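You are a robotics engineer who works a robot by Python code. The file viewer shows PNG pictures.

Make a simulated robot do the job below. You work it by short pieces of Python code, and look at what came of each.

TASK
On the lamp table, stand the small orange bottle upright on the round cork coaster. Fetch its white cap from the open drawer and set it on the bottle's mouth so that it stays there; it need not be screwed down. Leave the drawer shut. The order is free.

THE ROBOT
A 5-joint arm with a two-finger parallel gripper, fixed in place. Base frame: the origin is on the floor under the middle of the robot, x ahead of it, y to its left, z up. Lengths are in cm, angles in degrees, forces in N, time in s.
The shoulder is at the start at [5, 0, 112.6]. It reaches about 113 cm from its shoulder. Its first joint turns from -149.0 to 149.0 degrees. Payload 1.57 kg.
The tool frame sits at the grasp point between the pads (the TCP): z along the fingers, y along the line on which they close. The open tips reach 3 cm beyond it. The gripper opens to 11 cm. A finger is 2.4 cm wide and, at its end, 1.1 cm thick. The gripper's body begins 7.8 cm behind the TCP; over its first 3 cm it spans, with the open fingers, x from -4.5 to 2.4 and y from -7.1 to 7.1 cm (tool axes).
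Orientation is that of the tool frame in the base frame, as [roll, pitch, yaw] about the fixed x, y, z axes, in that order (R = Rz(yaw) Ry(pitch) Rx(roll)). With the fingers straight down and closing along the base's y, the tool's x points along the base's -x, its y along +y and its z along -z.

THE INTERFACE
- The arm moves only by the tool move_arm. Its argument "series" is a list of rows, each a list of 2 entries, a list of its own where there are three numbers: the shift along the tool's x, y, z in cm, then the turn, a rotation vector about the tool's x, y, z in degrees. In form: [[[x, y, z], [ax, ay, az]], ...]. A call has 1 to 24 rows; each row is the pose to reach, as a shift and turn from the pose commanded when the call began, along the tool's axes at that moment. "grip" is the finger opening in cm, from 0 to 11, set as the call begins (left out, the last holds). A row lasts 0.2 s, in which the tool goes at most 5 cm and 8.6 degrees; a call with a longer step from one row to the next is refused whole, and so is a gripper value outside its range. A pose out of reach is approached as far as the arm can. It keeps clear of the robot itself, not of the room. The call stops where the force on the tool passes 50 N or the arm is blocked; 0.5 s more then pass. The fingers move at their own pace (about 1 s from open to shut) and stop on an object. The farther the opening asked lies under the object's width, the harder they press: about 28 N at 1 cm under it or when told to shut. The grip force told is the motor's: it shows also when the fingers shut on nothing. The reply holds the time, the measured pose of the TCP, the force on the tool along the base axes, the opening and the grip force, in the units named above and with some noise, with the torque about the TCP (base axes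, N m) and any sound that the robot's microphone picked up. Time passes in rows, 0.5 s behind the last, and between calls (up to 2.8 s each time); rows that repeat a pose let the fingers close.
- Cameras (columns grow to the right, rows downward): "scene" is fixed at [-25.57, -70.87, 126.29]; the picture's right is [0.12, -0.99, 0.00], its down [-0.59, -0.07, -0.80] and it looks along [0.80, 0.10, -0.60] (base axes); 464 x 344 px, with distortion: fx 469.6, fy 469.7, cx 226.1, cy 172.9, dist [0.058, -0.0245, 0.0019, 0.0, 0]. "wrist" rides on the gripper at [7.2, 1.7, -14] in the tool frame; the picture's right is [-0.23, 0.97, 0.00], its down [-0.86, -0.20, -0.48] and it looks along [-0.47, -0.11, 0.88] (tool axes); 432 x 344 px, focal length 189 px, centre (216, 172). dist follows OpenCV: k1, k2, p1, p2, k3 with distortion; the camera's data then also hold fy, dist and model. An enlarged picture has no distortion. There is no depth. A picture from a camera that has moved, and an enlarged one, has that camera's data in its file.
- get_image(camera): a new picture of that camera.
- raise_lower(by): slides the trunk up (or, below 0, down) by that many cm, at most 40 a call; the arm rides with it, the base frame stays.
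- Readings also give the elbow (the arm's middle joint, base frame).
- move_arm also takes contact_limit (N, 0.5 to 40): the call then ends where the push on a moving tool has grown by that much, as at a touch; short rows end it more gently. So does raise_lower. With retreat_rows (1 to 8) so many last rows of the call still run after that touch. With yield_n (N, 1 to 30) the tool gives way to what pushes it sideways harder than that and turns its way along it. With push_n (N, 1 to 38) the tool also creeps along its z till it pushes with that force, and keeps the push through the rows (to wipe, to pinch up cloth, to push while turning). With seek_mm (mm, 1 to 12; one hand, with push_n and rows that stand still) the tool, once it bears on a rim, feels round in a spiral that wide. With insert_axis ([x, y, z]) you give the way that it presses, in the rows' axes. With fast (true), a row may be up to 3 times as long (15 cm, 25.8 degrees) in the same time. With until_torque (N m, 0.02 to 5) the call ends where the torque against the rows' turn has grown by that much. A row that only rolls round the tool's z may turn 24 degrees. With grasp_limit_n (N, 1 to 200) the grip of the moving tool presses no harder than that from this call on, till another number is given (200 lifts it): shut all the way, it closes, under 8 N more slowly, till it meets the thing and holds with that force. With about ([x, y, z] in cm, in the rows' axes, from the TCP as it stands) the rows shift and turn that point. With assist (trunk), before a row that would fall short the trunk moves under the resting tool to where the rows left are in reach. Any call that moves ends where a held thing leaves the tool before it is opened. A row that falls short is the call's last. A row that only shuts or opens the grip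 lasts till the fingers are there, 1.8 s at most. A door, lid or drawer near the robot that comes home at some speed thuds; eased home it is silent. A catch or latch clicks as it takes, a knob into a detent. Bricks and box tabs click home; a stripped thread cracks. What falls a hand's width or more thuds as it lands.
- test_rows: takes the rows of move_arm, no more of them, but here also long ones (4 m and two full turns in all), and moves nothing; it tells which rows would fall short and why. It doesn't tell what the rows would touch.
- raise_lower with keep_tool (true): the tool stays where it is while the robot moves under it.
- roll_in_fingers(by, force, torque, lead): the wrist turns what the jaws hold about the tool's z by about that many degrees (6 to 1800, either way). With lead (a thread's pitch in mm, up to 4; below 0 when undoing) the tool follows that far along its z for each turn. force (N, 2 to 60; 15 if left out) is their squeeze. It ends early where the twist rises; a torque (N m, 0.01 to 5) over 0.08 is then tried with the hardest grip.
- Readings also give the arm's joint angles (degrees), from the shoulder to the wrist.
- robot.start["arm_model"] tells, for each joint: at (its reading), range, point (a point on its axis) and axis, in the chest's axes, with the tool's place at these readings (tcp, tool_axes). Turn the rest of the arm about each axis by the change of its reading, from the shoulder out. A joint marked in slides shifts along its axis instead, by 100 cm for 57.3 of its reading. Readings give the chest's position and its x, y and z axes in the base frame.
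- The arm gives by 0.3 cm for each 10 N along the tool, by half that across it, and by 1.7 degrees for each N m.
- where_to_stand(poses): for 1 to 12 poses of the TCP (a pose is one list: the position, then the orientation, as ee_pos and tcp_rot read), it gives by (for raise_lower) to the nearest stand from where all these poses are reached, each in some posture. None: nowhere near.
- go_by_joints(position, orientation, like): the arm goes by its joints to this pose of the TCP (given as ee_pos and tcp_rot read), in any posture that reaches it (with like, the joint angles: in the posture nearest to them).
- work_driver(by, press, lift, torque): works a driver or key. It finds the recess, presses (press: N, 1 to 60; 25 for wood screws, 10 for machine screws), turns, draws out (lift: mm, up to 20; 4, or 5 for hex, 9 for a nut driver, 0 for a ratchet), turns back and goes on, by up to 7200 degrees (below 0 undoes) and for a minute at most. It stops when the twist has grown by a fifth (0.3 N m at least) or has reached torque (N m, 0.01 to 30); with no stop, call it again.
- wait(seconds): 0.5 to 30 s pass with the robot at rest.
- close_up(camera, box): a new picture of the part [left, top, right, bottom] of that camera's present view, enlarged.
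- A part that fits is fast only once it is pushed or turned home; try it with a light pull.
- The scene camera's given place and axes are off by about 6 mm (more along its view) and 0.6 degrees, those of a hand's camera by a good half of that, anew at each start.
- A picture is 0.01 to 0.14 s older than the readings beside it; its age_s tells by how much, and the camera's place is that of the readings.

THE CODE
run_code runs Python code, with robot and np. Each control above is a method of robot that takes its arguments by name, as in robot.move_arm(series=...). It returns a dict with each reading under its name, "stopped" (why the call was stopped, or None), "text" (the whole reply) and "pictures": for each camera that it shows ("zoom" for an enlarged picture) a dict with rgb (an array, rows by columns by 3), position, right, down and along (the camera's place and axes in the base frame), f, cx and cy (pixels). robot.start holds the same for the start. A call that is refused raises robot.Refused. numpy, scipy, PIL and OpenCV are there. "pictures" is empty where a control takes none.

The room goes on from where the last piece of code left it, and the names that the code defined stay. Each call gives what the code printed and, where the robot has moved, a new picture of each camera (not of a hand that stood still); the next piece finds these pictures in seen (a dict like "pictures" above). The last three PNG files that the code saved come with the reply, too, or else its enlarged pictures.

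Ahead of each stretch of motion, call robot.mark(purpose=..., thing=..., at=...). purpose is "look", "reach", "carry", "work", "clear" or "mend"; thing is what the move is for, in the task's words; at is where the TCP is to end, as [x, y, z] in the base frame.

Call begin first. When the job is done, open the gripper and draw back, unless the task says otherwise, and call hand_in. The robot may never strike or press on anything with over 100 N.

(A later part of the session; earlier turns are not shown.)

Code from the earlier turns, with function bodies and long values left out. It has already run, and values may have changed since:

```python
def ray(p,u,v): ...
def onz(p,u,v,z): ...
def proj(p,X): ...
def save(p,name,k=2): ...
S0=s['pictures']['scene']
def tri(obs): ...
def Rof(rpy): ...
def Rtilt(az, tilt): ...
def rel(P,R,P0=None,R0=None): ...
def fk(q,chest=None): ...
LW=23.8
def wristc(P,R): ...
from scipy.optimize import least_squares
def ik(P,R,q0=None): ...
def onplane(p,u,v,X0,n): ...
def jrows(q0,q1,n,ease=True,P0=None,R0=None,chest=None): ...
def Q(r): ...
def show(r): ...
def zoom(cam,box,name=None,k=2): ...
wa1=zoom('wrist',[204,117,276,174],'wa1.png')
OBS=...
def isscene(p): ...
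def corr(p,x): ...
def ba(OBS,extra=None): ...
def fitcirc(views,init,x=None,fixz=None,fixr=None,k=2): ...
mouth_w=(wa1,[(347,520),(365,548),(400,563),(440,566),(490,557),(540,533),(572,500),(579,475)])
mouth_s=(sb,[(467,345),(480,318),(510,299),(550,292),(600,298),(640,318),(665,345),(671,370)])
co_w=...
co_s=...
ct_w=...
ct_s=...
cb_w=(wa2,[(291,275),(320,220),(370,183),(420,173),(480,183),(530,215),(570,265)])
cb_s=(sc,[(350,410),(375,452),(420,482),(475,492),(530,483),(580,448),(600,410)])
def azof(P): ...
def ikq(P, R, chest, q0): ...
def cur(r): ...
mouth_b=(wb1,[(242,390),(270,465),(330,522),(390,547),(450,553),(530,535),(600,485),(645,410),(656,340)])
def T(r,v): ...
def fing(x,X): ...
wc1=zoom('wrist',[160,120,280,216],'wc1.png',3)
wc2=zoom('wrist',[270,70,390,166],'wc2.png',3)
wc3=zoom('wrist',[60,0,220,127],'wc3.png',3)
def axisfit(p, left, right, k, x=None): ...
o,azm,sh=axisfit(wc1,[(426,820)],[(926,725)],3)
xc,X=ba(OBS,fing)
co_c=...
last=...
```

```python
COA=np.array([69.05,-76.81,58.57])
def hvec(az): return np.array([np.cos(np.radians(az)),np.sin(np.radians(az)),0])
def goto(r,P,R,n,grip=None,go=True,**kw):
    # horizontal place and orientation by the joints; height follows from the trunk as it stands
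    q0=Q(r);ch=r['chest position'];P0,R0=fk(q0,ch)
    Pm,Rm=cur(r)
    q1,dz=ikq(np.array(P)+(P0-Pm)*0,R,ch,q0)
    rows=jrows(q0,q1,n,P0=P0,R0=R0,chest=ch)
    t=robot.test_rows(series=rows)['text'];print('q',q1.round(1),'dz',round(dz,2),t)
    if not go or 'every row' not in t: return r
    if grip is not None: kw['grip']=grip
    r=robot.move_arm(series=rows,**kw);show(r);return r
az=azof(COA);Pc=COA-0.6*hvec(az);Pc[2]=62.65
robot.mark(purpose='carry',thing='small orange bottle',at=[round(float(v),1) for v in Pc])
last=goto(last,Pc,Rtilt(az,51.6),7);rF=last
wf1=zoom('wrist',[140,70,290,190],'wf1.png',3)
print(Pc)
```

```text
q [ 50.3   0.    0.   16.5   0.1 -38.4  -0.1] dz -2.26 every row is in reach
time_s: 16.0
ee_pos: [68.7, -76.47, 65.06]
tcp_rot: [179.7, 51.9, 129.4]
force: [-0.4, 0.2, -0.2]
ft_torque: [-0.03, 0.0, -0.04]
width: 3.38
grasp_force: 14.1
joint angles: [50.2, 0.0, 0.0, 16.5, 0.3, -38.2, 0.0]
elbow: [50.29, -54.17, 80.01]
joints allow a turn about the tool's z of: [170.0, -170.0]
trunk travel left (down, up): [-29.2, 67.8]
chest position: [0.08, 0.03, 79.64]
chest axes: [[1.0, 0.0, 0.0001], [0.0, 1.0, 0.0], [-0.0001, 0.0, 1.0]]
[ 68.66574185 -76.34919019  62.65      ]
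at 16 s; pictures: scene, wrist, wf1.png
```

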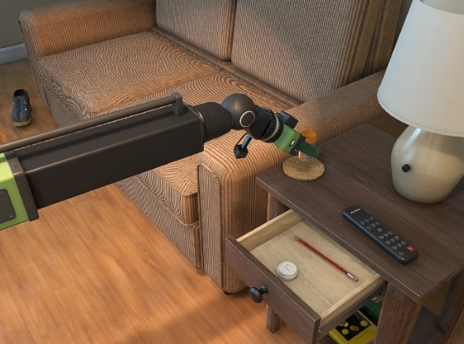

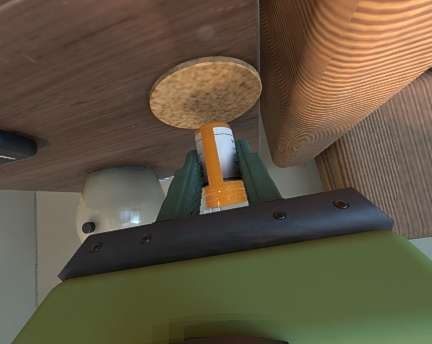

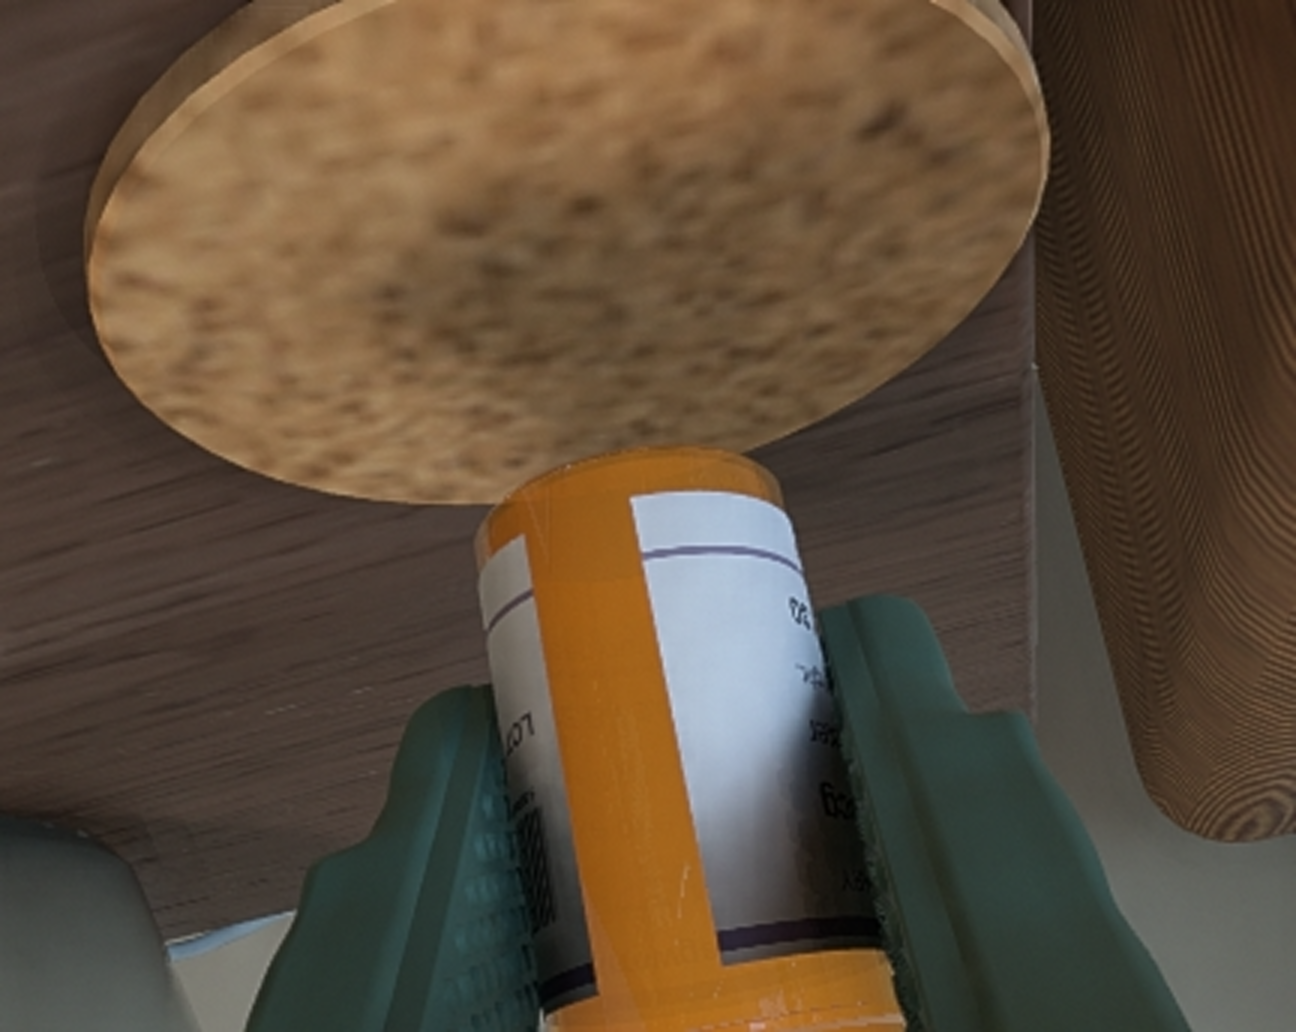

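```python
last=robot.raise_lower(by=-2.55,contact_limit=2.5);show(last);rG=last
wg1=zoom('wrist',[160,120,280,216],'wg1.png',3)
sh_=zoom('scene',[266,125,343,183],'sh.png')
```

```text
time_s: 18.3
ee_pos: [68.64, -76.43, 62.65]
tcp_rot: [179.6, 52.0, 129.6]
force: [0.3, 0.8, 1.0]
ft_torque: [0.08, 0.0, 0.0]
width: 3.36
grasp_force: 14.1
joint angles: [50.3, 0.0, 0.0, 16.5, 0.3, -38.1, -0.1]
elbow: [50.22, -54.46, 77.26]
trunk travel left (down, up): [-26.9, 70.1]
chest position: [-0.04, -0.11, 77.26]
chest axes: [[1.0, 0.0, 0.0002], [0.0, 1.0, -0.0001], [-0.0002, 0.0001, 1.0]]
stopped: the force on the tool changed by as much as was asked; the commanded pose is now the measured one
at 18 s; pictures: scene, wrist, wg1.png, sh.png
```

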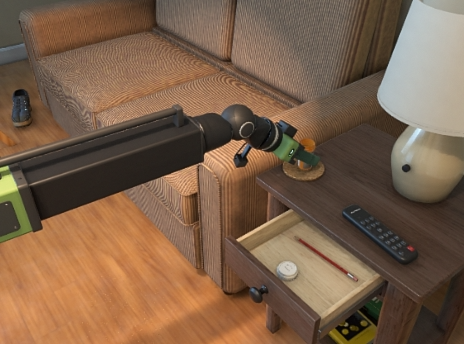

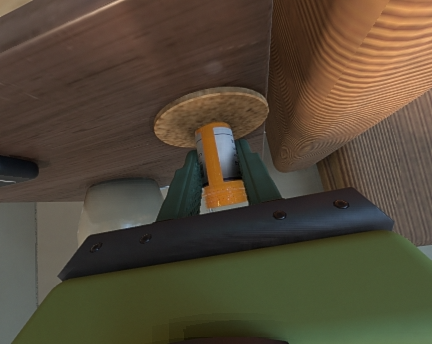

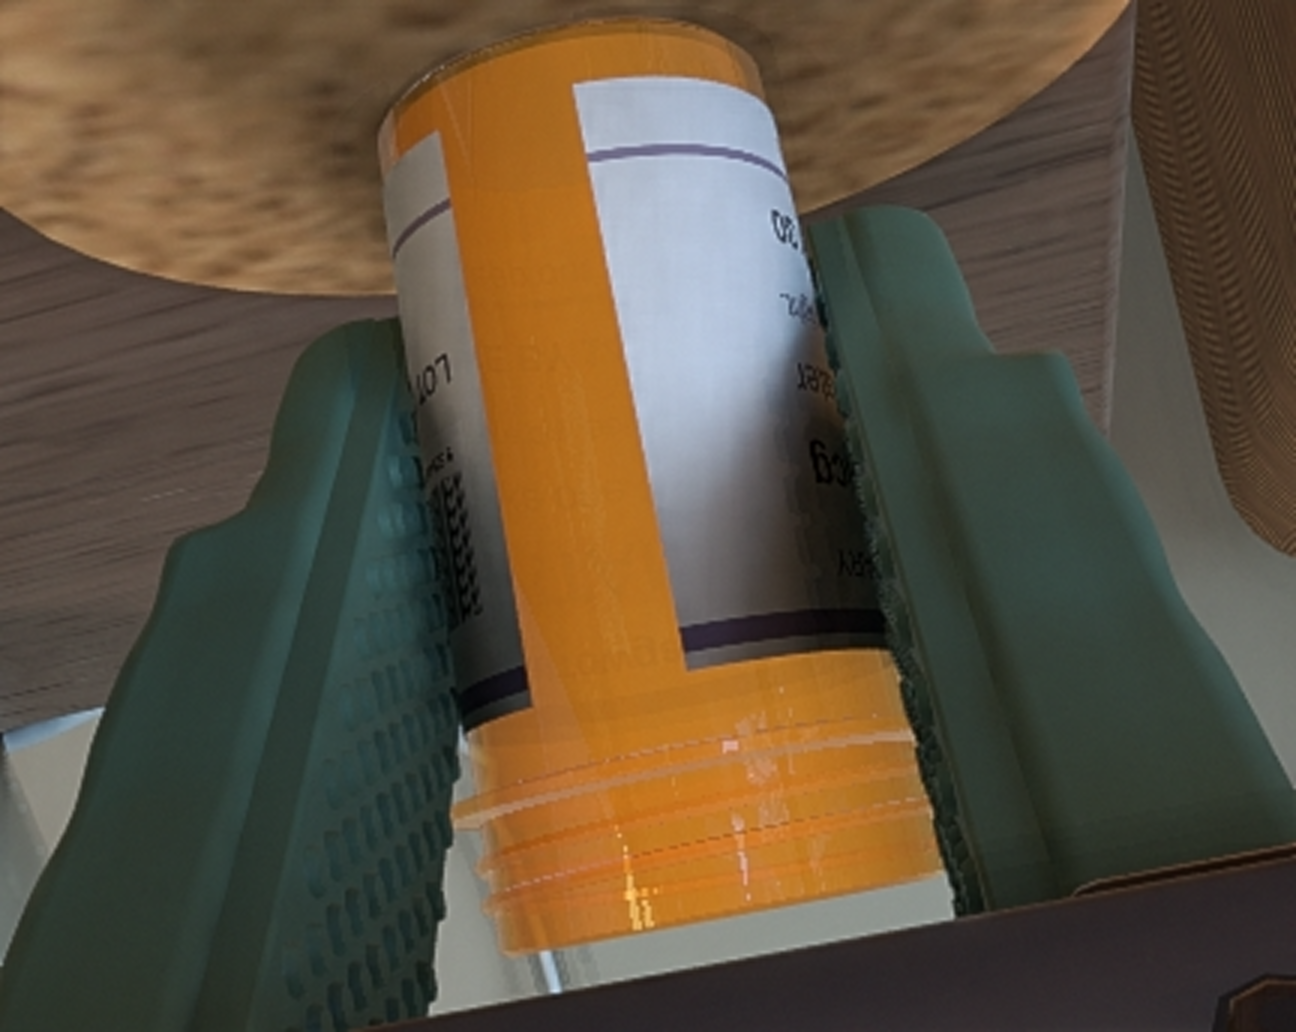

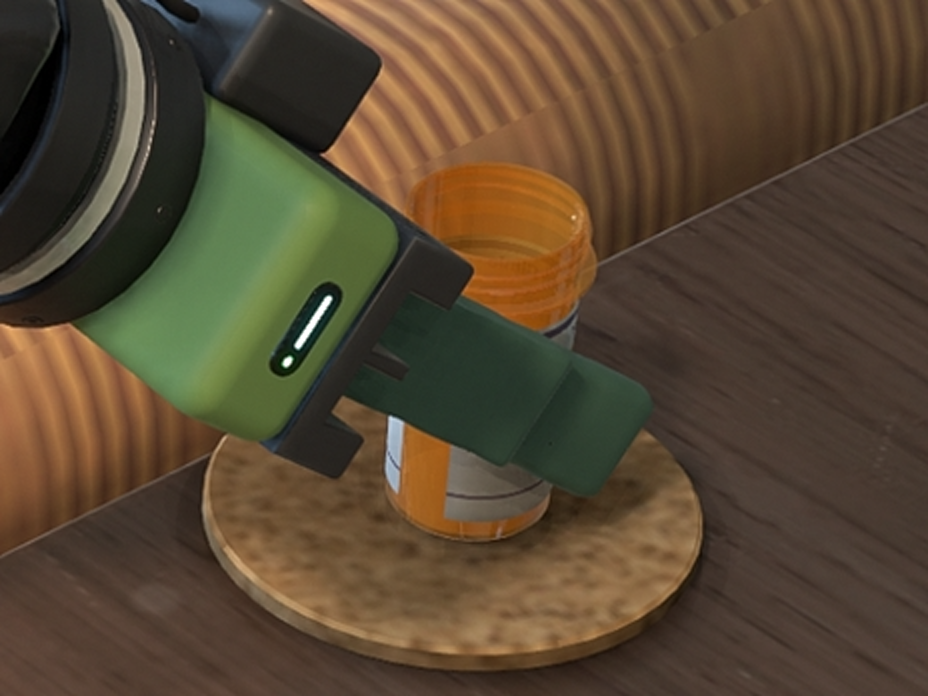

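```python
robot.mark(purpose='clear',thing='small orange bottle',at=[65.5,-72.6,62.6])
last=robot.move_arm(series=[[[0,0,0],[0,0,0]]],grip=7);show(last);rH=last
wh1=zoom('wrist',[160,120,280,216],'wh1.png',3)
from scipy.interpolate import PchipInterpolator
E=np.array([.7071,.7071,0]);N=np.array([.7071,-.7071,0])
def path(r,wps,ns):
    # wps: (x,y,az,tilt) after the present pose; ns: rows per leg; z follows from the wrist's fixed height
    P0,R0=cur(r);zw=wristc(P0,R0)[2]
    zt=R0.apply([0,0,1]);w0=[P0[0],P0[1],np.degrees(np.arctan2(zt[1],zt[0])),np.degrees(np.arccos(-zt[2]))]
    W=np.array([w0]+list(wps),float);t=np.r_[0,np.cumsum(ns)]
    f=PchipInterpolator(np.r_[-1,t,t[-1]+1],np.vstack([W[0],W,W[-1]]))
    poses=[]
    for i in range(1,t[-1]+1):
        x,y,az,ti=f(i);R=Rtilt(az,ti);poses.append((np.array([x,y,zw-LW*np.cos(np.radians(ti))]),R))
    return poses,[rel(P,R,P0,R0) for P,R in poses]
def handpts(P,R,w):
    pts=[]
    for sy in (-1,1):
        for z,t in ((3,1.1),(1,1.2),(0,1.8),(-2,2),(-4,2),(-6,2)):
            for x in (-1.25,1.25):
                for y in (w/2,w/2+t): pts.append([x,sy*y,z])
    for x in (-4.5,2.4):
        for y in (-7.1,0,7.1):
            for z in (-7.8,-10.8): pts.append([x,y,z])
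    for x in (5,10):
        for y in (-1,4.5):
            for z in (-11.5,-17): pts.append([x,y,z])
    return P+R.apply(pts)
def boxd(pts,e0,e1,n0,n1,z0,z1):
    c=np.c_[pts@E,pts@N,pts[:,2]];lo=np.array([e0,n0,z0]);hi=np.array([e1,n1,z1])
    return np.linalg.norm(np.maximum(0,np.maximum(lo-c,c-hi)),axis=1).min()
def clear(P,R,w,bot=None):
    pts=handpts(P,R,w)
    d=dict(top=boxd(pts,-45.2,-.7,92.1,140,55.5,58.05),front=boxd(pts,-36,-9.6,75.7,77.7,46,54.7),left=boxd(pts,-12,-10.5,76,93,46,54.7),floor=boxd(pts,-36,-10,76,93,46,47.95),sofa=boxd(pts,2,20,78,170,0,62))
    if bot is not None:
        m=pts[:,2]<66;d['bot']=(np.linalg.norm(pts[m,:2]-bot[:2],axis=1)-2).min() if m.any() else 99
    return {k:round(float(v),1) for k,v in d.items()}
print('cap top',fitcirc([ct_w,ct_s],[45,-74.5,49.5,2]),'bottom',fitcirc([cb_w,cb_s],[45,-74.5,48,2.3]))
CAP=np.array([44.48,-74.2,47.92]);AZ=-50.2;TI=29
Rc=Rtilt(AZ,TI)
def tcp_for_cap(C,R,ahead=.3,up=.15):
    return C-ahead*hvec(AZ)+[0,0,up]-R.apply([1.15,0,3])
Pg=tcp_for_cap(CAP,Rc);print('grasp',Pg,clear(Pg,Rc,7))
P0,_=cur(last);h=hvec(AZ)
p1=P0-5.5*h;p2=np.array([53.5,-71.0])
poses,rows=path(last,[(p1[0],p1[1],AZ,52),(p2[0],p2[1],AZ,48),(Pg[0],Pg[1],AZ,TI)],[4,4,7])
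for P,R in poses: print(P.round(1),clear(P,R,7,COA))
print(robot.test_rows(series=rows)['text'])
```

```text
time_s: 19.1
ee_pos: [68.62, -76.43, 62.63]
tcp_rot: [179.6, 52.0, 129.5]
force: [-0.2, 0.0, 0.9]
mean force: [-0.01, 0.01, 0.66]
ft_torque: [0.02, 0.02, -0.02]
width: 6.96
grasp_force: 0.0
joint angles: [50.3, 0.0, 0.0, 16.4, 0.3, -38.1, -0.1]
elbow: [50.22, -54.46, 77.26]
joints allow a turn about the tool's z of: [170.0, -170.0]
trunk travel left (down, up): [-26.9, 70.1]
chest position: [-0.04, -0.11, 77.26]
chest axes: [[1.0, 0.0, 0.0001], [0.0, 1.0, 0.0], [-0.0001, 0.0, 1.0]]
cap top (array([ 44.47, -74.18,  49.61,   1.91]), np.float64(0.66)) bottom (array([ 44.5 , -74.19,  48.03,   2.21]), np.float64(0.97))
grasp [ 44.00080351 -73.62485051  51.25139018] {'top': 8.2, 'front': 1.5, 'left': 2.6, 'floor': 0.1, 'sofa': 15.3}
[ 68.3 -75.9  62.6] {'top': 1.7, 'front': 12.4, 'left': 9.0, 'floor': 14.8, 'sofa': 1.5, 'bot': 1.5}
[ 67.5 -74.6  62.6] {'top': 1.7, 'front': 11.5, 'left': 9.3, 'floor': 14.7, 'sofa': 1.1, 'bot': 1.2}
[ 66.4 -73.1  62.6] {'top': 1.7, 'front': 10.5, 'left': 8.3, 'floor': 13.7, 'sofa': 0.9, 'bot': 1.5}
[ 65.1 -72.2  62.6] {'top': 1.7, 'front': 9.6, 'left': 7.4, 'floor': 13.0, 'sofa': 1.2, 'bot': 2.5}
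[ 62.9 -71.8  62.5] {'top': 1.6, 'front': 8.3, 'left': 6.0, 'floor': 12.2, 'sofa': 2.4, 'bot': 3.1}
[ 59.6 -71.4  62.2] {'top': 1.3, 'front': 7.2, 'left': 4.7, 'floor': 11.4, 'sofa': 4.2, 'bot': 5.1}
[ 56.1 -71.1  61.8] {'top': 0.9, 'front': 7.1, 'left': 4.7, 'floor': 10.9, 'sofa': 5.7, 'bot': 7.7}
[ 53.5 -71.   61.4] {'top': 2.3, 'front': 7.5, 'left': 4.0, 'floor': 10.5, 'sofa': 7.2, 'bot': 9.9}
[ 51.6 -71.1  60.7] {'top': 2.4, 'front': 7.9, 'left': 3.0, 'floor': 9.8, 'sofa': 8.5, 'bot': 11.6}
[ 49.7 -71.5  59.8] {'top': 3.1, 'front': 7.8, 'left': 2.1, 'floor': 8.8, 'sofa': 9.9, 'bot': 13.2}
[ 47.9 -72.   58.8] {'top': 4.0, 'front': 6.6, 'left': 1.2, 'floor': 7.8, 'sofa': 11.5, 'bot': 14.7}
[ 46.3 -72.6  57.9] {'top': 4.8, 'front': 5.5, 'left': 2.1, 'floor': 6.8, 'sofa': 12.9, 'bot': 16.1}
[ 45.1 -73.1  57.1] {'top': 5.5, 'front': 4.7, 'left': 3.0, 'floor': 6.0, 'sofa': 14.2, 'bot': 17.3}
[ 44.3 -73.5  56.6] {'top': 5.9, 'front': 4.2, 'left': 3.5, 'floor': 5.5, 'sofa': 15.0, 'bot': 18.0}
[ 44.  -73.6  56.5] {'top': 6.1, 'front': 4.1, 'left': 3.8, 'floor': 5.3, 'sofa': 15.3, 'bot': 18.3}
every row is in reach
at 19 s; pictures: scene, wrist, wh1.png
```

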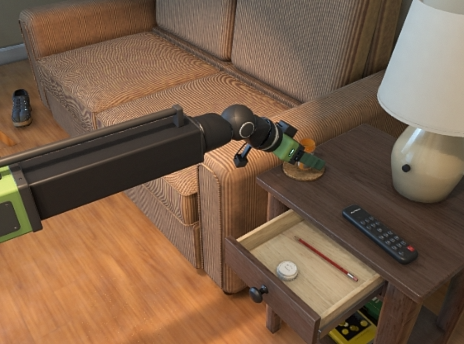

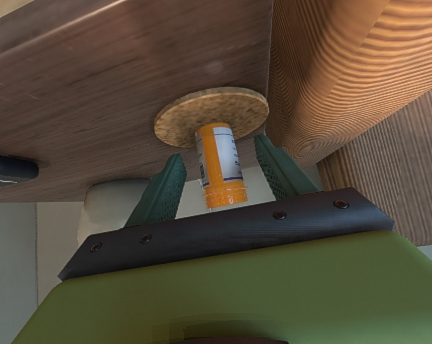

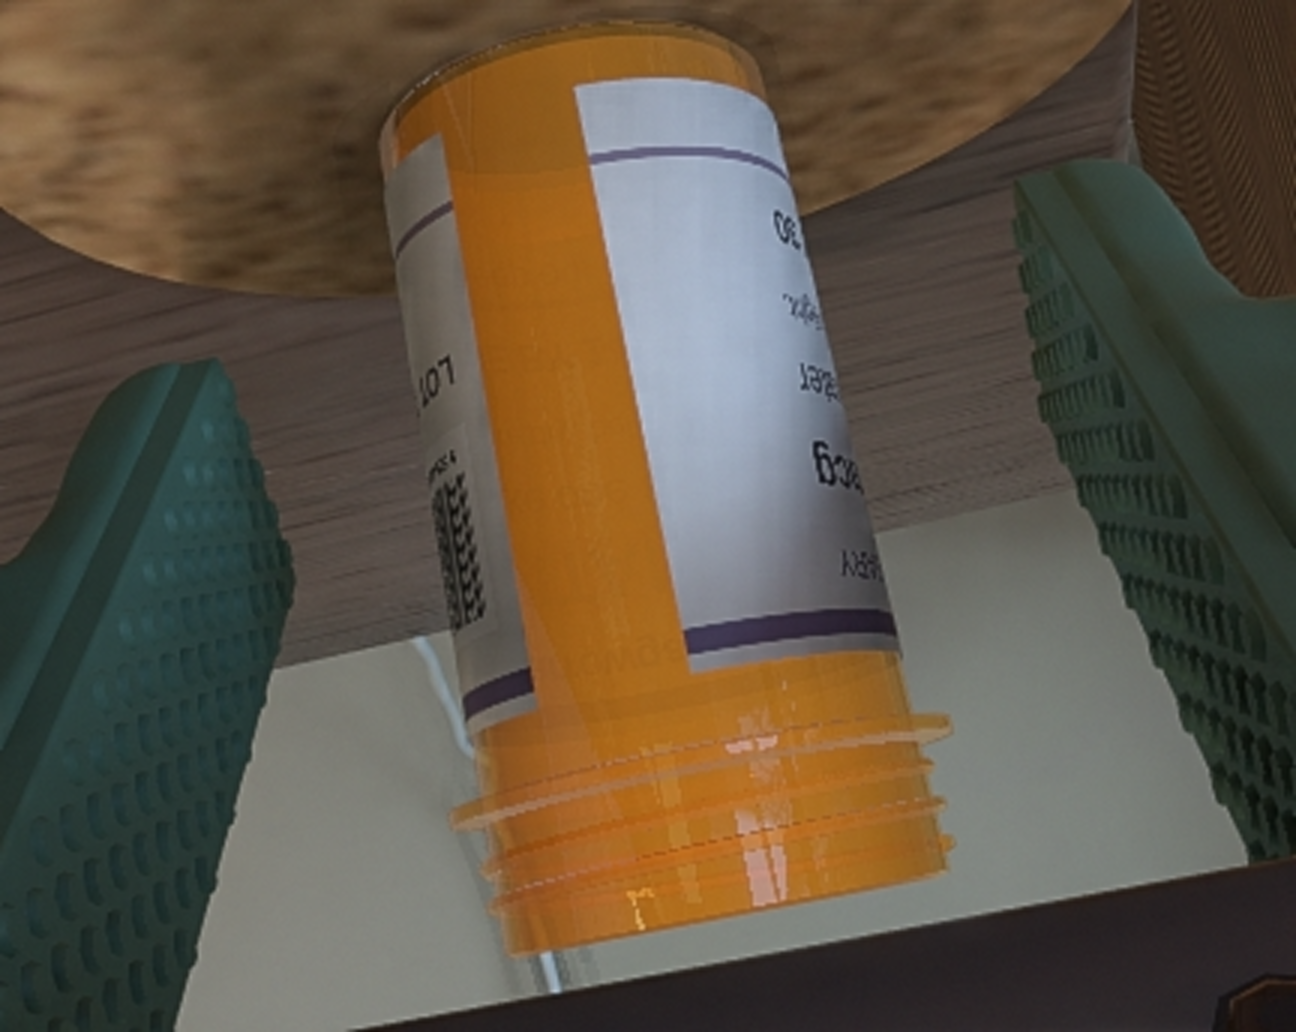

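```python
p1=P0-5.5*h
poses,rows=path(last,[(p1[0],p1[1],AZ,54),(54.5,-71.3,AZ,54),(47.5,-72.5,AZ,45),(Pg[0],Pg[1],AZ,TI)],[4,4,3,4])
cl=[clear(P,R,7,COA) for P,R in poses]
print({k:min(c[k] for c in cl) for k in cl[0]})
t=robot.test_rows(series=rows)['text'];print(t)
if 'every row' in t and min(min(c.values()) for c in cl)>=.9:
    robot.mark(purpose='reach',thing='white cap',at=[round(float(v),1) for v in Pg])
    last=robot.move_arm(series=rows);show(last);rI=last
    WI=robot.get_image(camera='wrist')['pictures']['wrist']
    uv=proj(WI,CAP+[0,0,1])[0];print(uv)
    u,v=int(uv[0]),int(uv[1])
    wi1=zoom('wrist',[u-36,v-28,u+36,v+29],'wi1.png')
    si=zoom('scene',[274,128,351,186],'si.png')
```

```text
{'top': 1.9, 'front': 4.1, 'left': 2.7, 'floor': 5.3, 'sofa': 0.9, 'bot': 1.2}
every row is in reach
time_s: 22.7
ee_pos: [43.86, -73.59, 56.45]
tcp_rot: [-180.0, 28.8, 129.9]
force: [-0.1, -0.1, -0.1]
ft_torque: [-0.02, 0.03, -0.02]
width: 6.96
grasp_force: 0.0
joint angles: [64.0, 0.0, 0.0, 11.5, 7.5, -62.0, -15.8]
elbow: [32.31, -55.61, 77.26]
joints allow a turn about the tool's z of: [180.0, -150.0]
trunk travel left (down, up): [-26.9, 70.1]
chest position: [-0.04, -0.11, 77.27]
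chest axes: [[1.0, 0.0, 0.0002], [0.0, 1.0, 0.0001], [-0.0002, -0.0001, 1.0]]
[210.73172361 116.22871313]
at 23 s; pictures: scene, wrist, wi1.png, si.png
```

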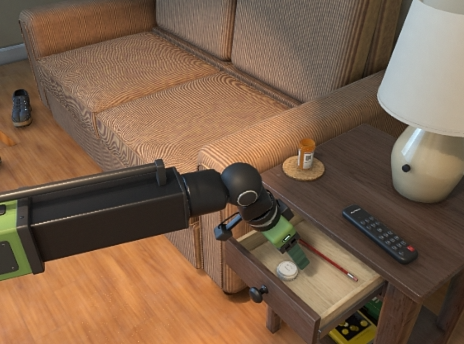

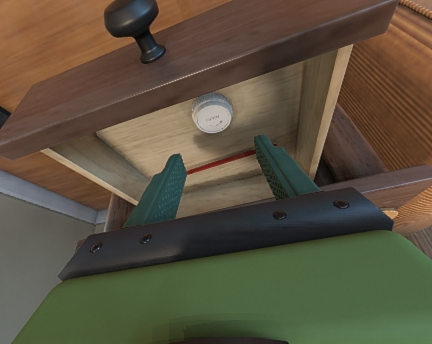

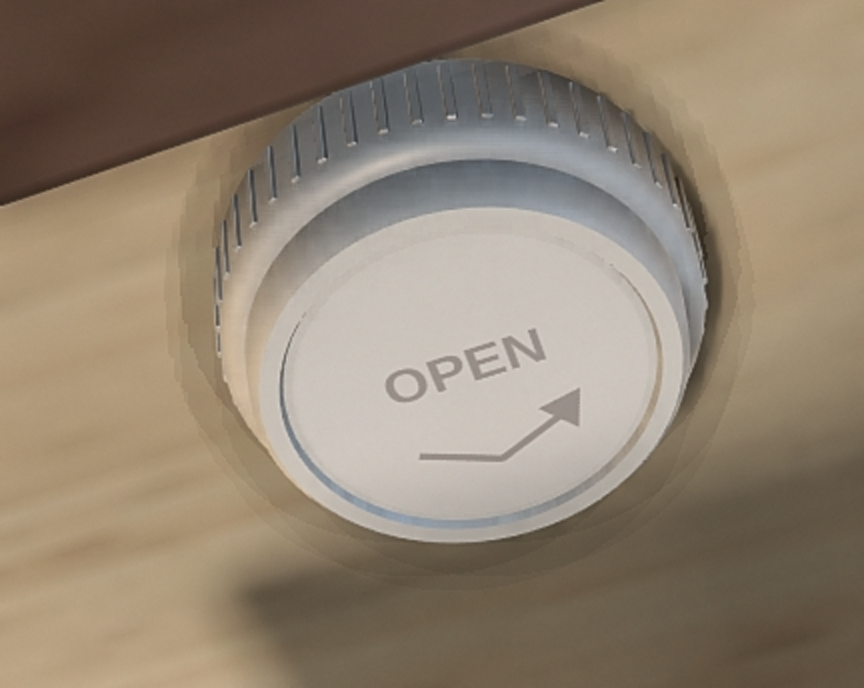

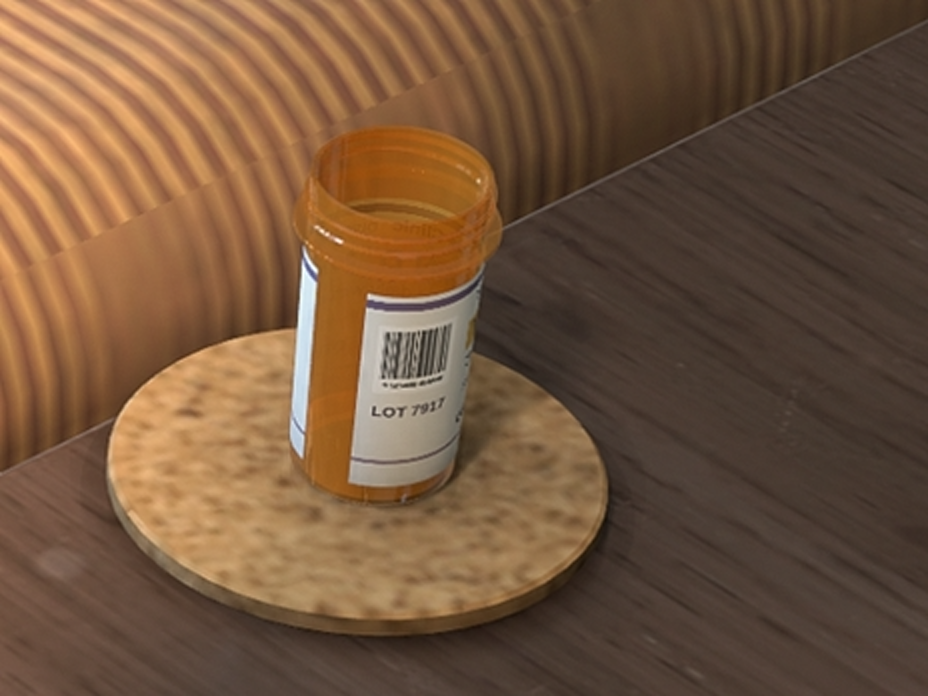

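```python
OBS['tip'].append((wi1,580/2,388/2));OBS['tail'].append((wi1,419/2,457/2));OBS['bend'].append((wi1,503/2,459/2))
OBS['cspot'].append((wf1,878/3,124/3))
OBS['L1']=[(wh1,535/3,706/3),(si,367/2,293/2)]
OBS['L2']=[(wh1,442/3,133/3),(si,349/2,483/2)]
OBS['L3']=[(wh1,690/3,673/3),(si,318/2,268/2)]
OBS['L4']=[(wh1,575/3,87/3),(si,303/2,458/2)]
xc,X=ba(OBS,fing)
ct_i=(wi1,[(259,385),(275,322),(330,260),(410,217),(490,207),(570,220),(640,265),(683,345),(672,420),(620,483),(540,530),(460,542),(380,528),(310,490),(272,440)])
cb_i=(wi1,[(222,222),(255,157),(310,105),(470,59),(540,69),(610,98),(665,145),(695,200)])
print('cap top',fitcirc([ct_w,ct_s,ct_i],[45,-74.5,49.5,2]),'wrist only',fitcirc([ct_w,ct_i],[45,-74.5,49.5,2]))
ctop=fitcirc([ct_w,ct_s,ct_i],[45,-74.5,49.5,2])[0]
print('bottom',fitcirc([cb_w,cb_s,cb_i],[45,-74.5,48,2.3]))
ribs=(wi1,[(222,300),(228,275),(238,250),(254,225),(274,198),(296,181),(323,161),(352,143),(384,132),(417,123),(451,118),(487,116),(521,118),(554,125),(584,135),(614,149),(638,168),(660,187)])
print('rib top',fitcirc([ribs],[44.5,-74.2,48.8,2.24],fixr=2.25))
step=(wi1,[(246,340),(258,280),(300,225),(370,180),(480,159),(570,177),(640,220),(680,280)])
print('step',fitcirc([step],[44.5,-74.2,49,1.95],fixr=1.95))
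```

```text
cost 29.211965936402347 cam [-0.03 -0.08  0.51 -0.09 -0.64  0.18 -0.24  0.05 -0.06  0.48  0.1  -0.02]
tip [ 45.43 -73.82  49.34] [0.07 0.09 0.11]
tail [ 44.43 -75.12  49.34] [0.07 0.1  0.12]
bend [ 45.17 -74.83  49.34] [0.07 0.1  0.12]
lab1 [ 54.17 -78.12  63.35] [0.05 0.09 0.05]
lab2 [ 54.34 -78.34  58.77] [0.07 0.13 0.08]
lab4 [ 55.12 -77.5   58.76] [0.08 0.13 0.08]
spot [ 65.77 -70.84  58.07] [0.23 0.16 0.2 ]
cspot [ 70.34 -73.3   58.69] [0.1  0.09 0.07]
ptip [ 55.51 -75.47  48.36] [0.14 0.19 0.28]
pend [ 43.95 -88.7   48.24] [0.18 0.21 0.27]
dcorner [ 28.12 -79.03  54.53] [0.09 0.1  0.15]
button [ 58.8  -96.92  67.22] [0.12 0.25 0.14]
tl [ 64.66 -65.65  57.99] [0.26 0.15 0.2 ]
tr [ 33.23 -97.08  57.95] [0.13 0.19 0.18]
foot [ 6.221e+01 -7.239e+01 -1.000e-02] [0.26 0.2  0.2 ]
knob [ 35.47 -68.01  50.65] [0.09 0.09 0.17]
lab3 [ 55.07 -77.4   63.34] [0.07 0.13 0.06]
L1 [ 67.38 -76.42  63.85] [0.12 0.18 0.06]
L2 [ 67.5  -76.47  59.31] [0.12 0.19 0.1 ]
L3 [ 68.12 -75.47  63.87] [0.13 0.18 0.06]
L4 [ 68.17 -75.54  59.32] [0.14 0.19 0.11]
cap top (array([ 44.46, -74.12,  49.44,   1.91]), np.float64(1.09)) wrist only (array([ 44.49, -74.17,  49.36,   1.92]), np.float64(1.23))
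bottom (array([ 44.47, -74.11,  47.95,   2.27]), np.float64(1.57))
rib top (array([ 44.51, -74.19,  48.55,   2.25]), np.float64(0.36))
step (array([ 44.18, -73.74,  49.48,   1.95]), np.float64(0.92))
at 23 s; pictures: none, as the robot has not moved
```

```python
robot.mark(purpose='reach',thing='white cap',at=[43.9,-73.6,51.0])
last=robot.raise_lower(by=-5.55,contact_limit=2);show(last);rJ=last
sj=zoom('scene',[248,240,325,298],'sj.png')
```

```text
time_s: 27.0
ee_pos: [43.94, -73.66, 51.05]
tcp_rot: [179.9, 29.0, 129.9]
force: [0.4, -1.2, 3.9]
ft_torque: [-0.04, -0.05, 0.03]
width: 6.96
grasp_force: 0.0
joint angles: [64.0, 0.0, 0.0, 11.5, 7.5, -62.0, -15.8]
elbow: [32.22, -55.7, 71.85]
trunk travel left (down, up): [-21.4, 75.6]
chest position: [0.03, 0.09, 71.88]
chest axes: [[1.0, 0.0, 0.0003], [0.0, 1.0, -0.0002], [-0.0003, 0.0002, 1.0]]
stopped: the force on the tool changed by as much as was asked; the commanded pose is now the measured one
at 27 s; pictures: scene, wrist, sj.png
```

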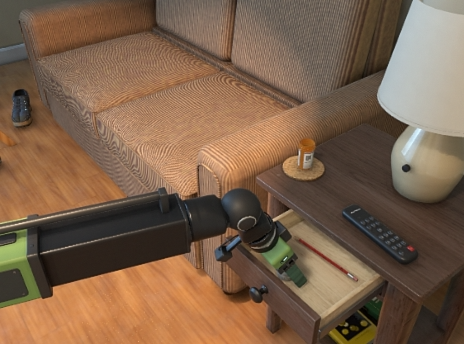

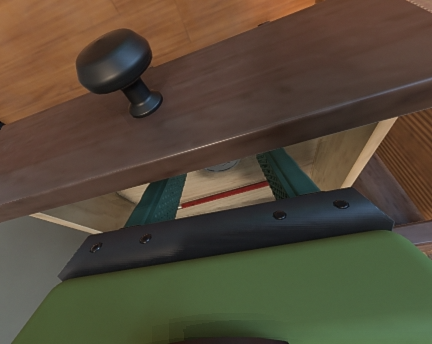

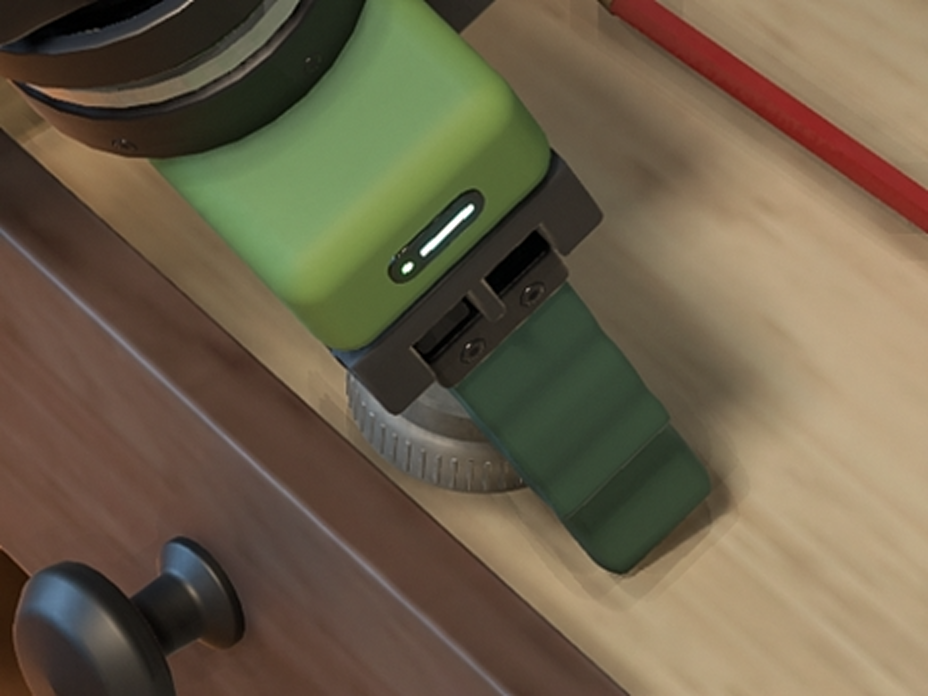

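```python
P0,R0=cur(last)
poses,rows=path(last,[(P0[0],P0[1],-50.1,29.4)],[1]);print(rows)
last=robot.move_arm(series=rows+rows,grip=0,grasp_limit_n=14);show(last);rK=last
sk=zoom('scene',[248,240,325,298],'sk.png')
```

```text
[[[-0.039283454860584766, 0.0001236900748760505, -0.07086912062056393], [0.09999959384307579, -0.3999998984606863, -0.0003490658503948166]]]
time_s: 28.1
ee_pos: [43.86, -73.59, 50.95]
tcp_rot: [-179.7, 29.2, 130.1]
force: [-0.2, -0.6, 0.8]
ft_torque: [0.02, -0.01, -0.02]
width: 4.58
grasp_force: 0.1
joint angles: [64.0, 0.0, 0.0, 11.4, 7.5, -61.7, -15.8]
elbow: [32.31, -55.87, 72.12]
joints allow a turn about the tool's z of: [180.0, -150.0]
trunk travel left (down, up): [-21.4, 75.6]
chest position: [0.04, 0.08, 71.93]
chest axes: [[1.0, 0.0, 0.0002], [0.0, 1.0, 0.0], [-0.0002, 0.0, 1.0]]
at 28 s; pictures: scene, wrist, sk.png
```

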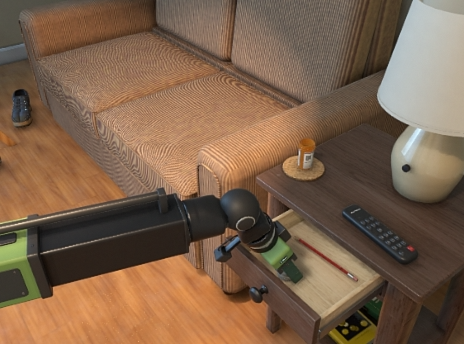

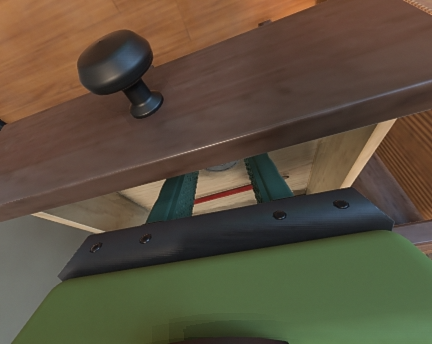

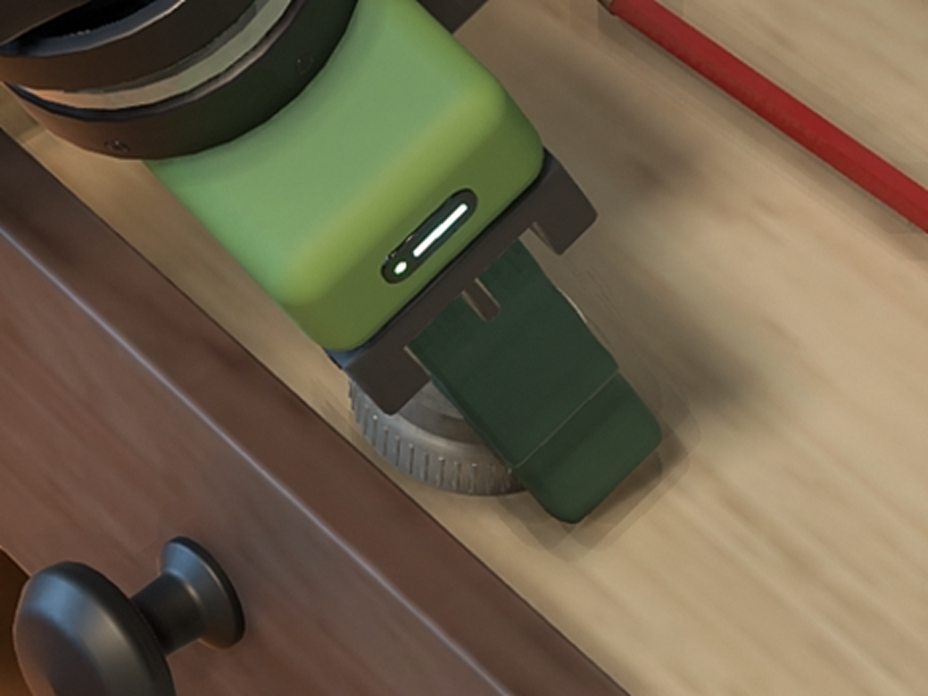

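```python
g=robot.get_image(camera='wrist');print({k:v for k,v in g.items() if k!='pictures'})
if 'grasp_force' not in g:
    g=robot.wait(seconds=0.5);show(g)
rK=g
wk1=zoom('wrist',[184,135,256,192],'wk1.png')
if g['grasp_force']>8 and 4<g['width']<4.8:
    robot.mark(purpose='carry',thing='white cap',at=[68.4,-76.2,67.8])
    last=robot.raise_lower(by=19.3);show(last);rL=last
    wl1=zoom('wrist',[180,118,260,182],'wl1.png',3)
    uv=proj(corr(S0,xc),T(last,[0.8,0,2.5]))[0];u,v=int(uv[0]),int(uv[1])
    sl=zoom('scene',[u-38,v-29,u+39,v+29],'sl.png')
```

```text
{'stopped': None, 'text': 'taken', 'taken': ''}
time_s: 28.7
ee_pos: [43.86, -73.6, 50.94]
tcp_rot: [-179.8, 29.2, 129.9]
force: [0.3, 0.6, 2.9]
mean force: [-0.17, 0.86, 1.73]
ft_torque: [-0.01, 0.04, -0.01]
width: 4.33
grasp_force: 13.4
joint angles: [64.0, 0.0, 0.0, 11.4, 7.6, -61.6, -15.8]
elbow: [32.23, -55.78, 71.89]
trunk travel left (down, up): [-21.4, 75.6]
chest position: [0.03, 0.09, 71.89]
chest axes: [[1.0, 0.0, 0.0003], [0.0, 1.0, -0.0002], [-0.0003, 0.0002, 1.0]]
time_s: 31.3
ee_pos: [44.0, -73.77, 70.41]
tcp_rot: [-179.9, 29.2, 129.9]
force: [-0.4, 0.6, -0.1]
ft_torque: [0.0, -0.01, -0.01]
width: 4.33
grasp_force: 13.4
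joint angles: [64.0, 0.0, 0.0, 11.5, 7.6, -61.7, -15.9]
elbow: [31.93, -55.74, 91.26]
trunk travel left (down, up): [-40.7, 56.3]
chest position: [0.08, -0.08, 91.15]
chest axes: [[1.0, 0.0, 0.0002], [0.0, 1.0, 0.0], [-0.0002, 0.0, 1.0]]
at 31 s; pictures: scene, wrist, wk1.png, wl1.png, sl.png
```

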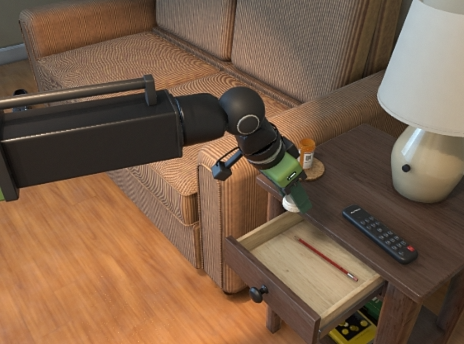

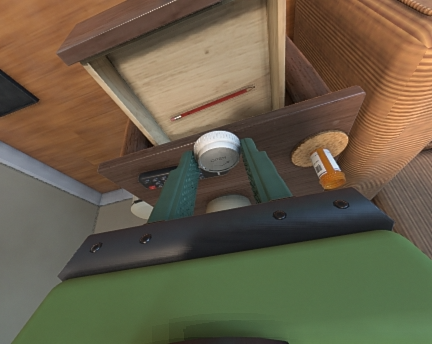

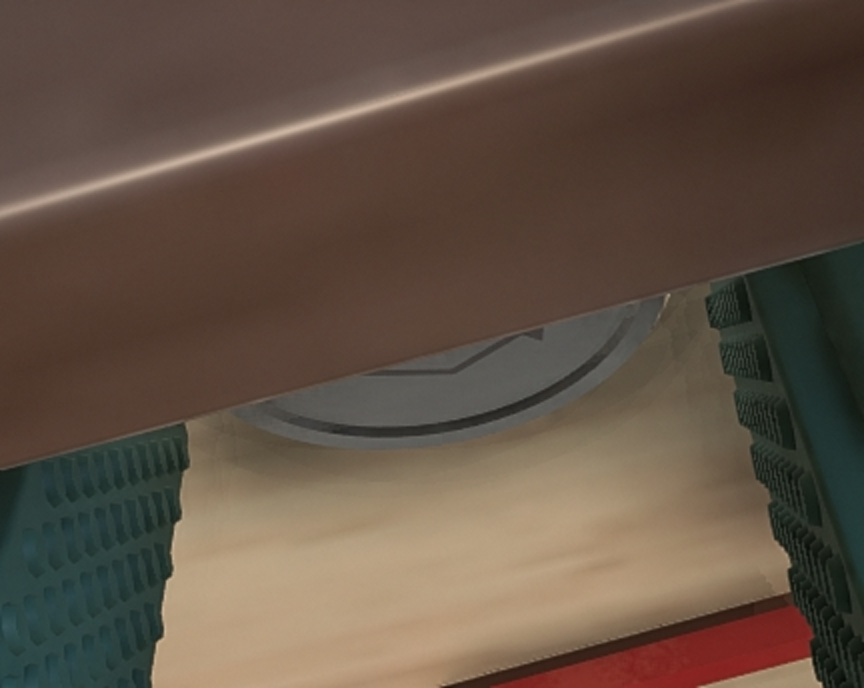

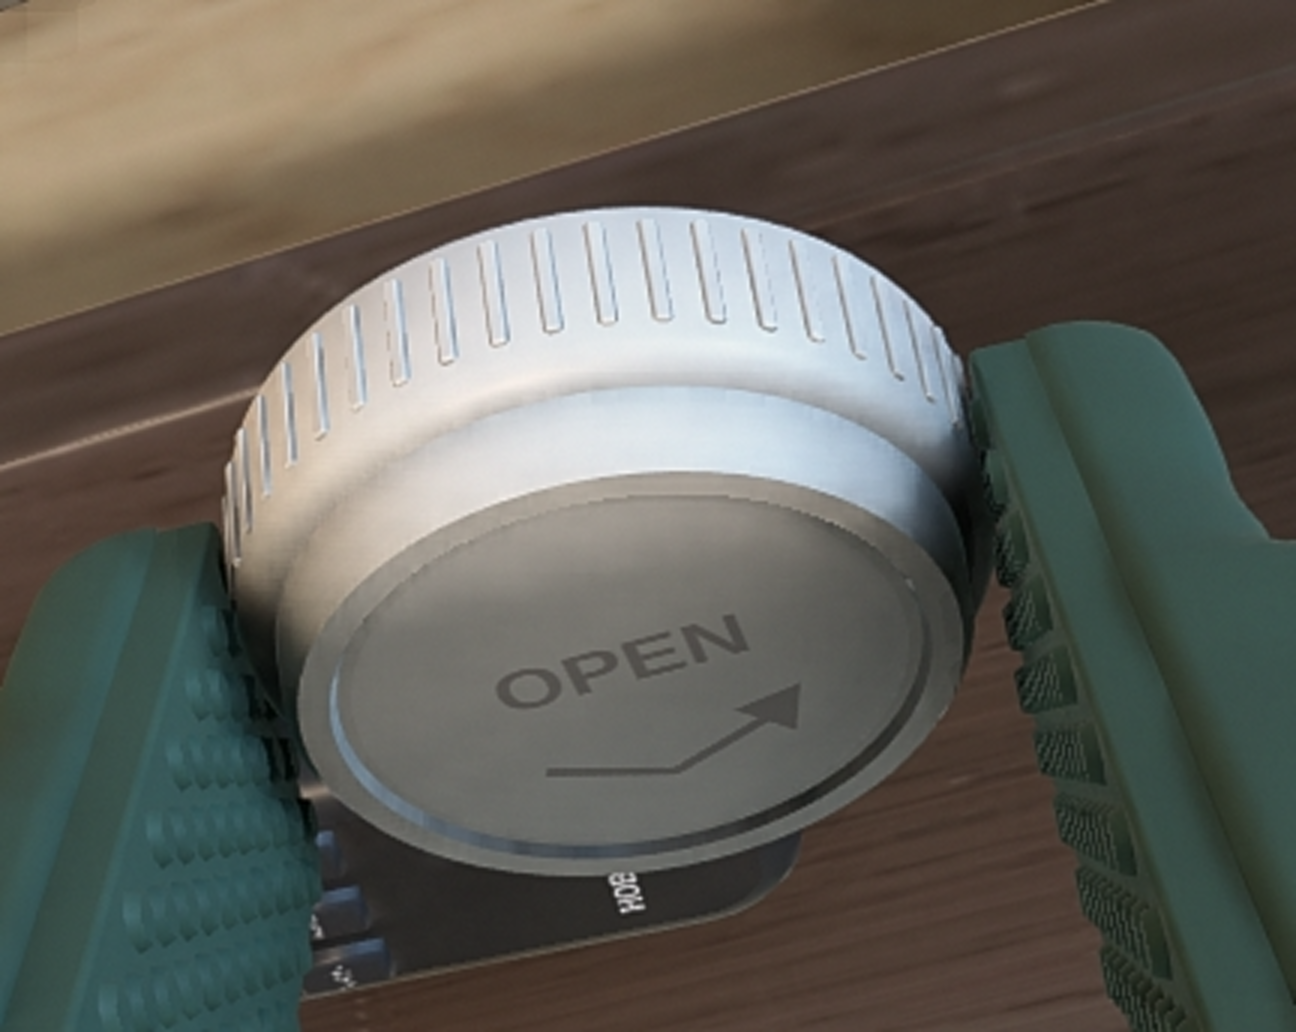

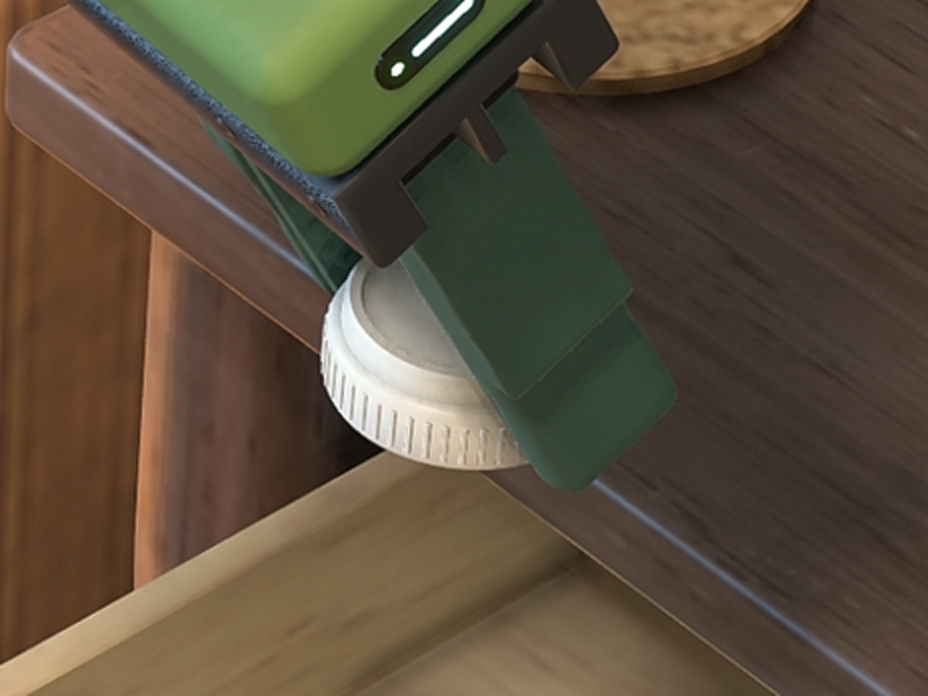

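```python
def circ_res(q,C,nrm,r,pts,k):
    nrm=np.array(nrm,float);nrm/=np.linalg.norm(nrm);u=np.cross(nrm,[0,1,0]);u/=np.linalg.norm(u);v=np.cross(nrm,u)
    th=np.linspace(0,2*np.pi,1440,endpoint=False)
    uv=proj(q,C+r*(np.outer(np.cos(th),u)+np.outer(np.sin(th),v)));cen=uv.mean(0);res=[]
    for a_,b_ in pts:
        pt=np.array([a_/k-.25,b_/k-.25]);i=np.argmin(np.linalg.norm(uv-pt,axis=1))
        tg=uv[(i+1)%1440]-uv[i-1];n=np.array([tg[1],-tg[0]])/np.linalg.norm(tg)
        if n@(uv[i]-cen)<0:n=-n
        res.append(n@(pt-uv[i]))
    return res
top_l=[(298,700),(320,635),(390,563),(480,513),(580,482),(690,471),(790,484),(880,520),(940,570),(964,635),(945,715),(880,783),(790,835),(690,866),(590,877),(480,865),(390,832),(325,775)]
bot_l=[(240,425),(280,365),(345,303),(430,251),(530,218),(640,206),(740,215),(830,245),(900,290),(935,325)]
bot_sl=[(322,375),(340,415),(385,450),(440,466),(485,470),(525,464)]
def capfit(p,top,bot,k,extra=None,rt=1.91):
    q=corr(p,xc)
    def f(c):
        n=c[3]*hvec(AZ)+c[4]*hvec(AZ+90)+[0,0,1];n/=np.linalg.norm(n)
        res=circ_res(q,c[:3]+n*c[5],n,rt,top,k)+circ_res(q,c[:3],n,c[6],bot,k)
        if extra: res+=extra(c,n)
        return res
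    P,R=cur(last);o=least_squares(f,np.r_[P+R.apply([.8,0,3.1]),0.01,0.01,1.6,2.2],diff_step=1e-5)
    c=o.x;print('cap bottom centre',c[:3].round(2),'tool',R.inv().apply(c[:3]-P).round(2),'rel along/lat/z',round((c[:3]-P)@hvec(AZ),2),round((c[:3]-P)@hvec(AZ+90),2),round(c[2]-P[2],2),'lean fwd/left deg',np.degrees(c[3:5]).round(1),'h,r',c[5:].round(2),'rms',np.std(o.fun).round(2))
    return c
c1=capfit(wl1,top_l,bot_l,3)
c2=capfit(wl1,top_l,bot_l,3,lambda c,n:list(.5*np.array(circ_res(corr(sl,xc),c[:3],n,c[6],bot_sl,2))))
# slip check: the arrow's bend on the floor and lifted, as wrist-camera directions
for p,u,v,k in ((wk1,455,371,2),(wl1,678,770,3),(wk1,368,375,2),(wl1,547,773,3)):
    print(round((u/k-p['cx'])/p['f'],4),round((v/k-p['cy'])/p['f'],4))
wl2=zoom('wrist',[292,138,364,195],'wl2.png')
mouth_si=(si,[(314,170),(325,148),(355,131),(395,126),(440,134),(475,153),(493,177)])
print(fitcirc([mouth_si],[69,-77,65.5,1.75],fixz=65.55))
o,azm,shf=axisfit(wh1,[(392,220),(421,400),(467,730)],[(783,140),(840,390),(901,655)],3)
D=1.69/shf;print('from placing view',D,o[:2]+D*hvec(azm)[:2])
```

```text
cap bottom centre [ 44.59 -74.32  67.09] tool [0.92 0.11 3.29] rel along/lat/z 0.8 0.1 -3.32 lean fwd/left deg [ 0.1 -0.2] h,r [1.63 2.21] rms 0.53
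cap bottom centre [ 44.55 -74.25  67.15] tool [0.96 0.11 3.2 ] rel along/lat/z 0.72 0.11 -3.26 lean fwd/left deg [ 0.4 -0.3] h,r [1.62 2.2 ] rms 0.63
0.0313 -0.0331
0.031 -0.033
-0.0071 -0.0313
-0.012 -0.032
(array([ 69.18, -76.96,  65.55,   1.73]), np.float64(0.35))
from placing view 16.077489678899976 [ 69.06208644 -76.90510965]
at 31 s; pictures: wl2.png
```

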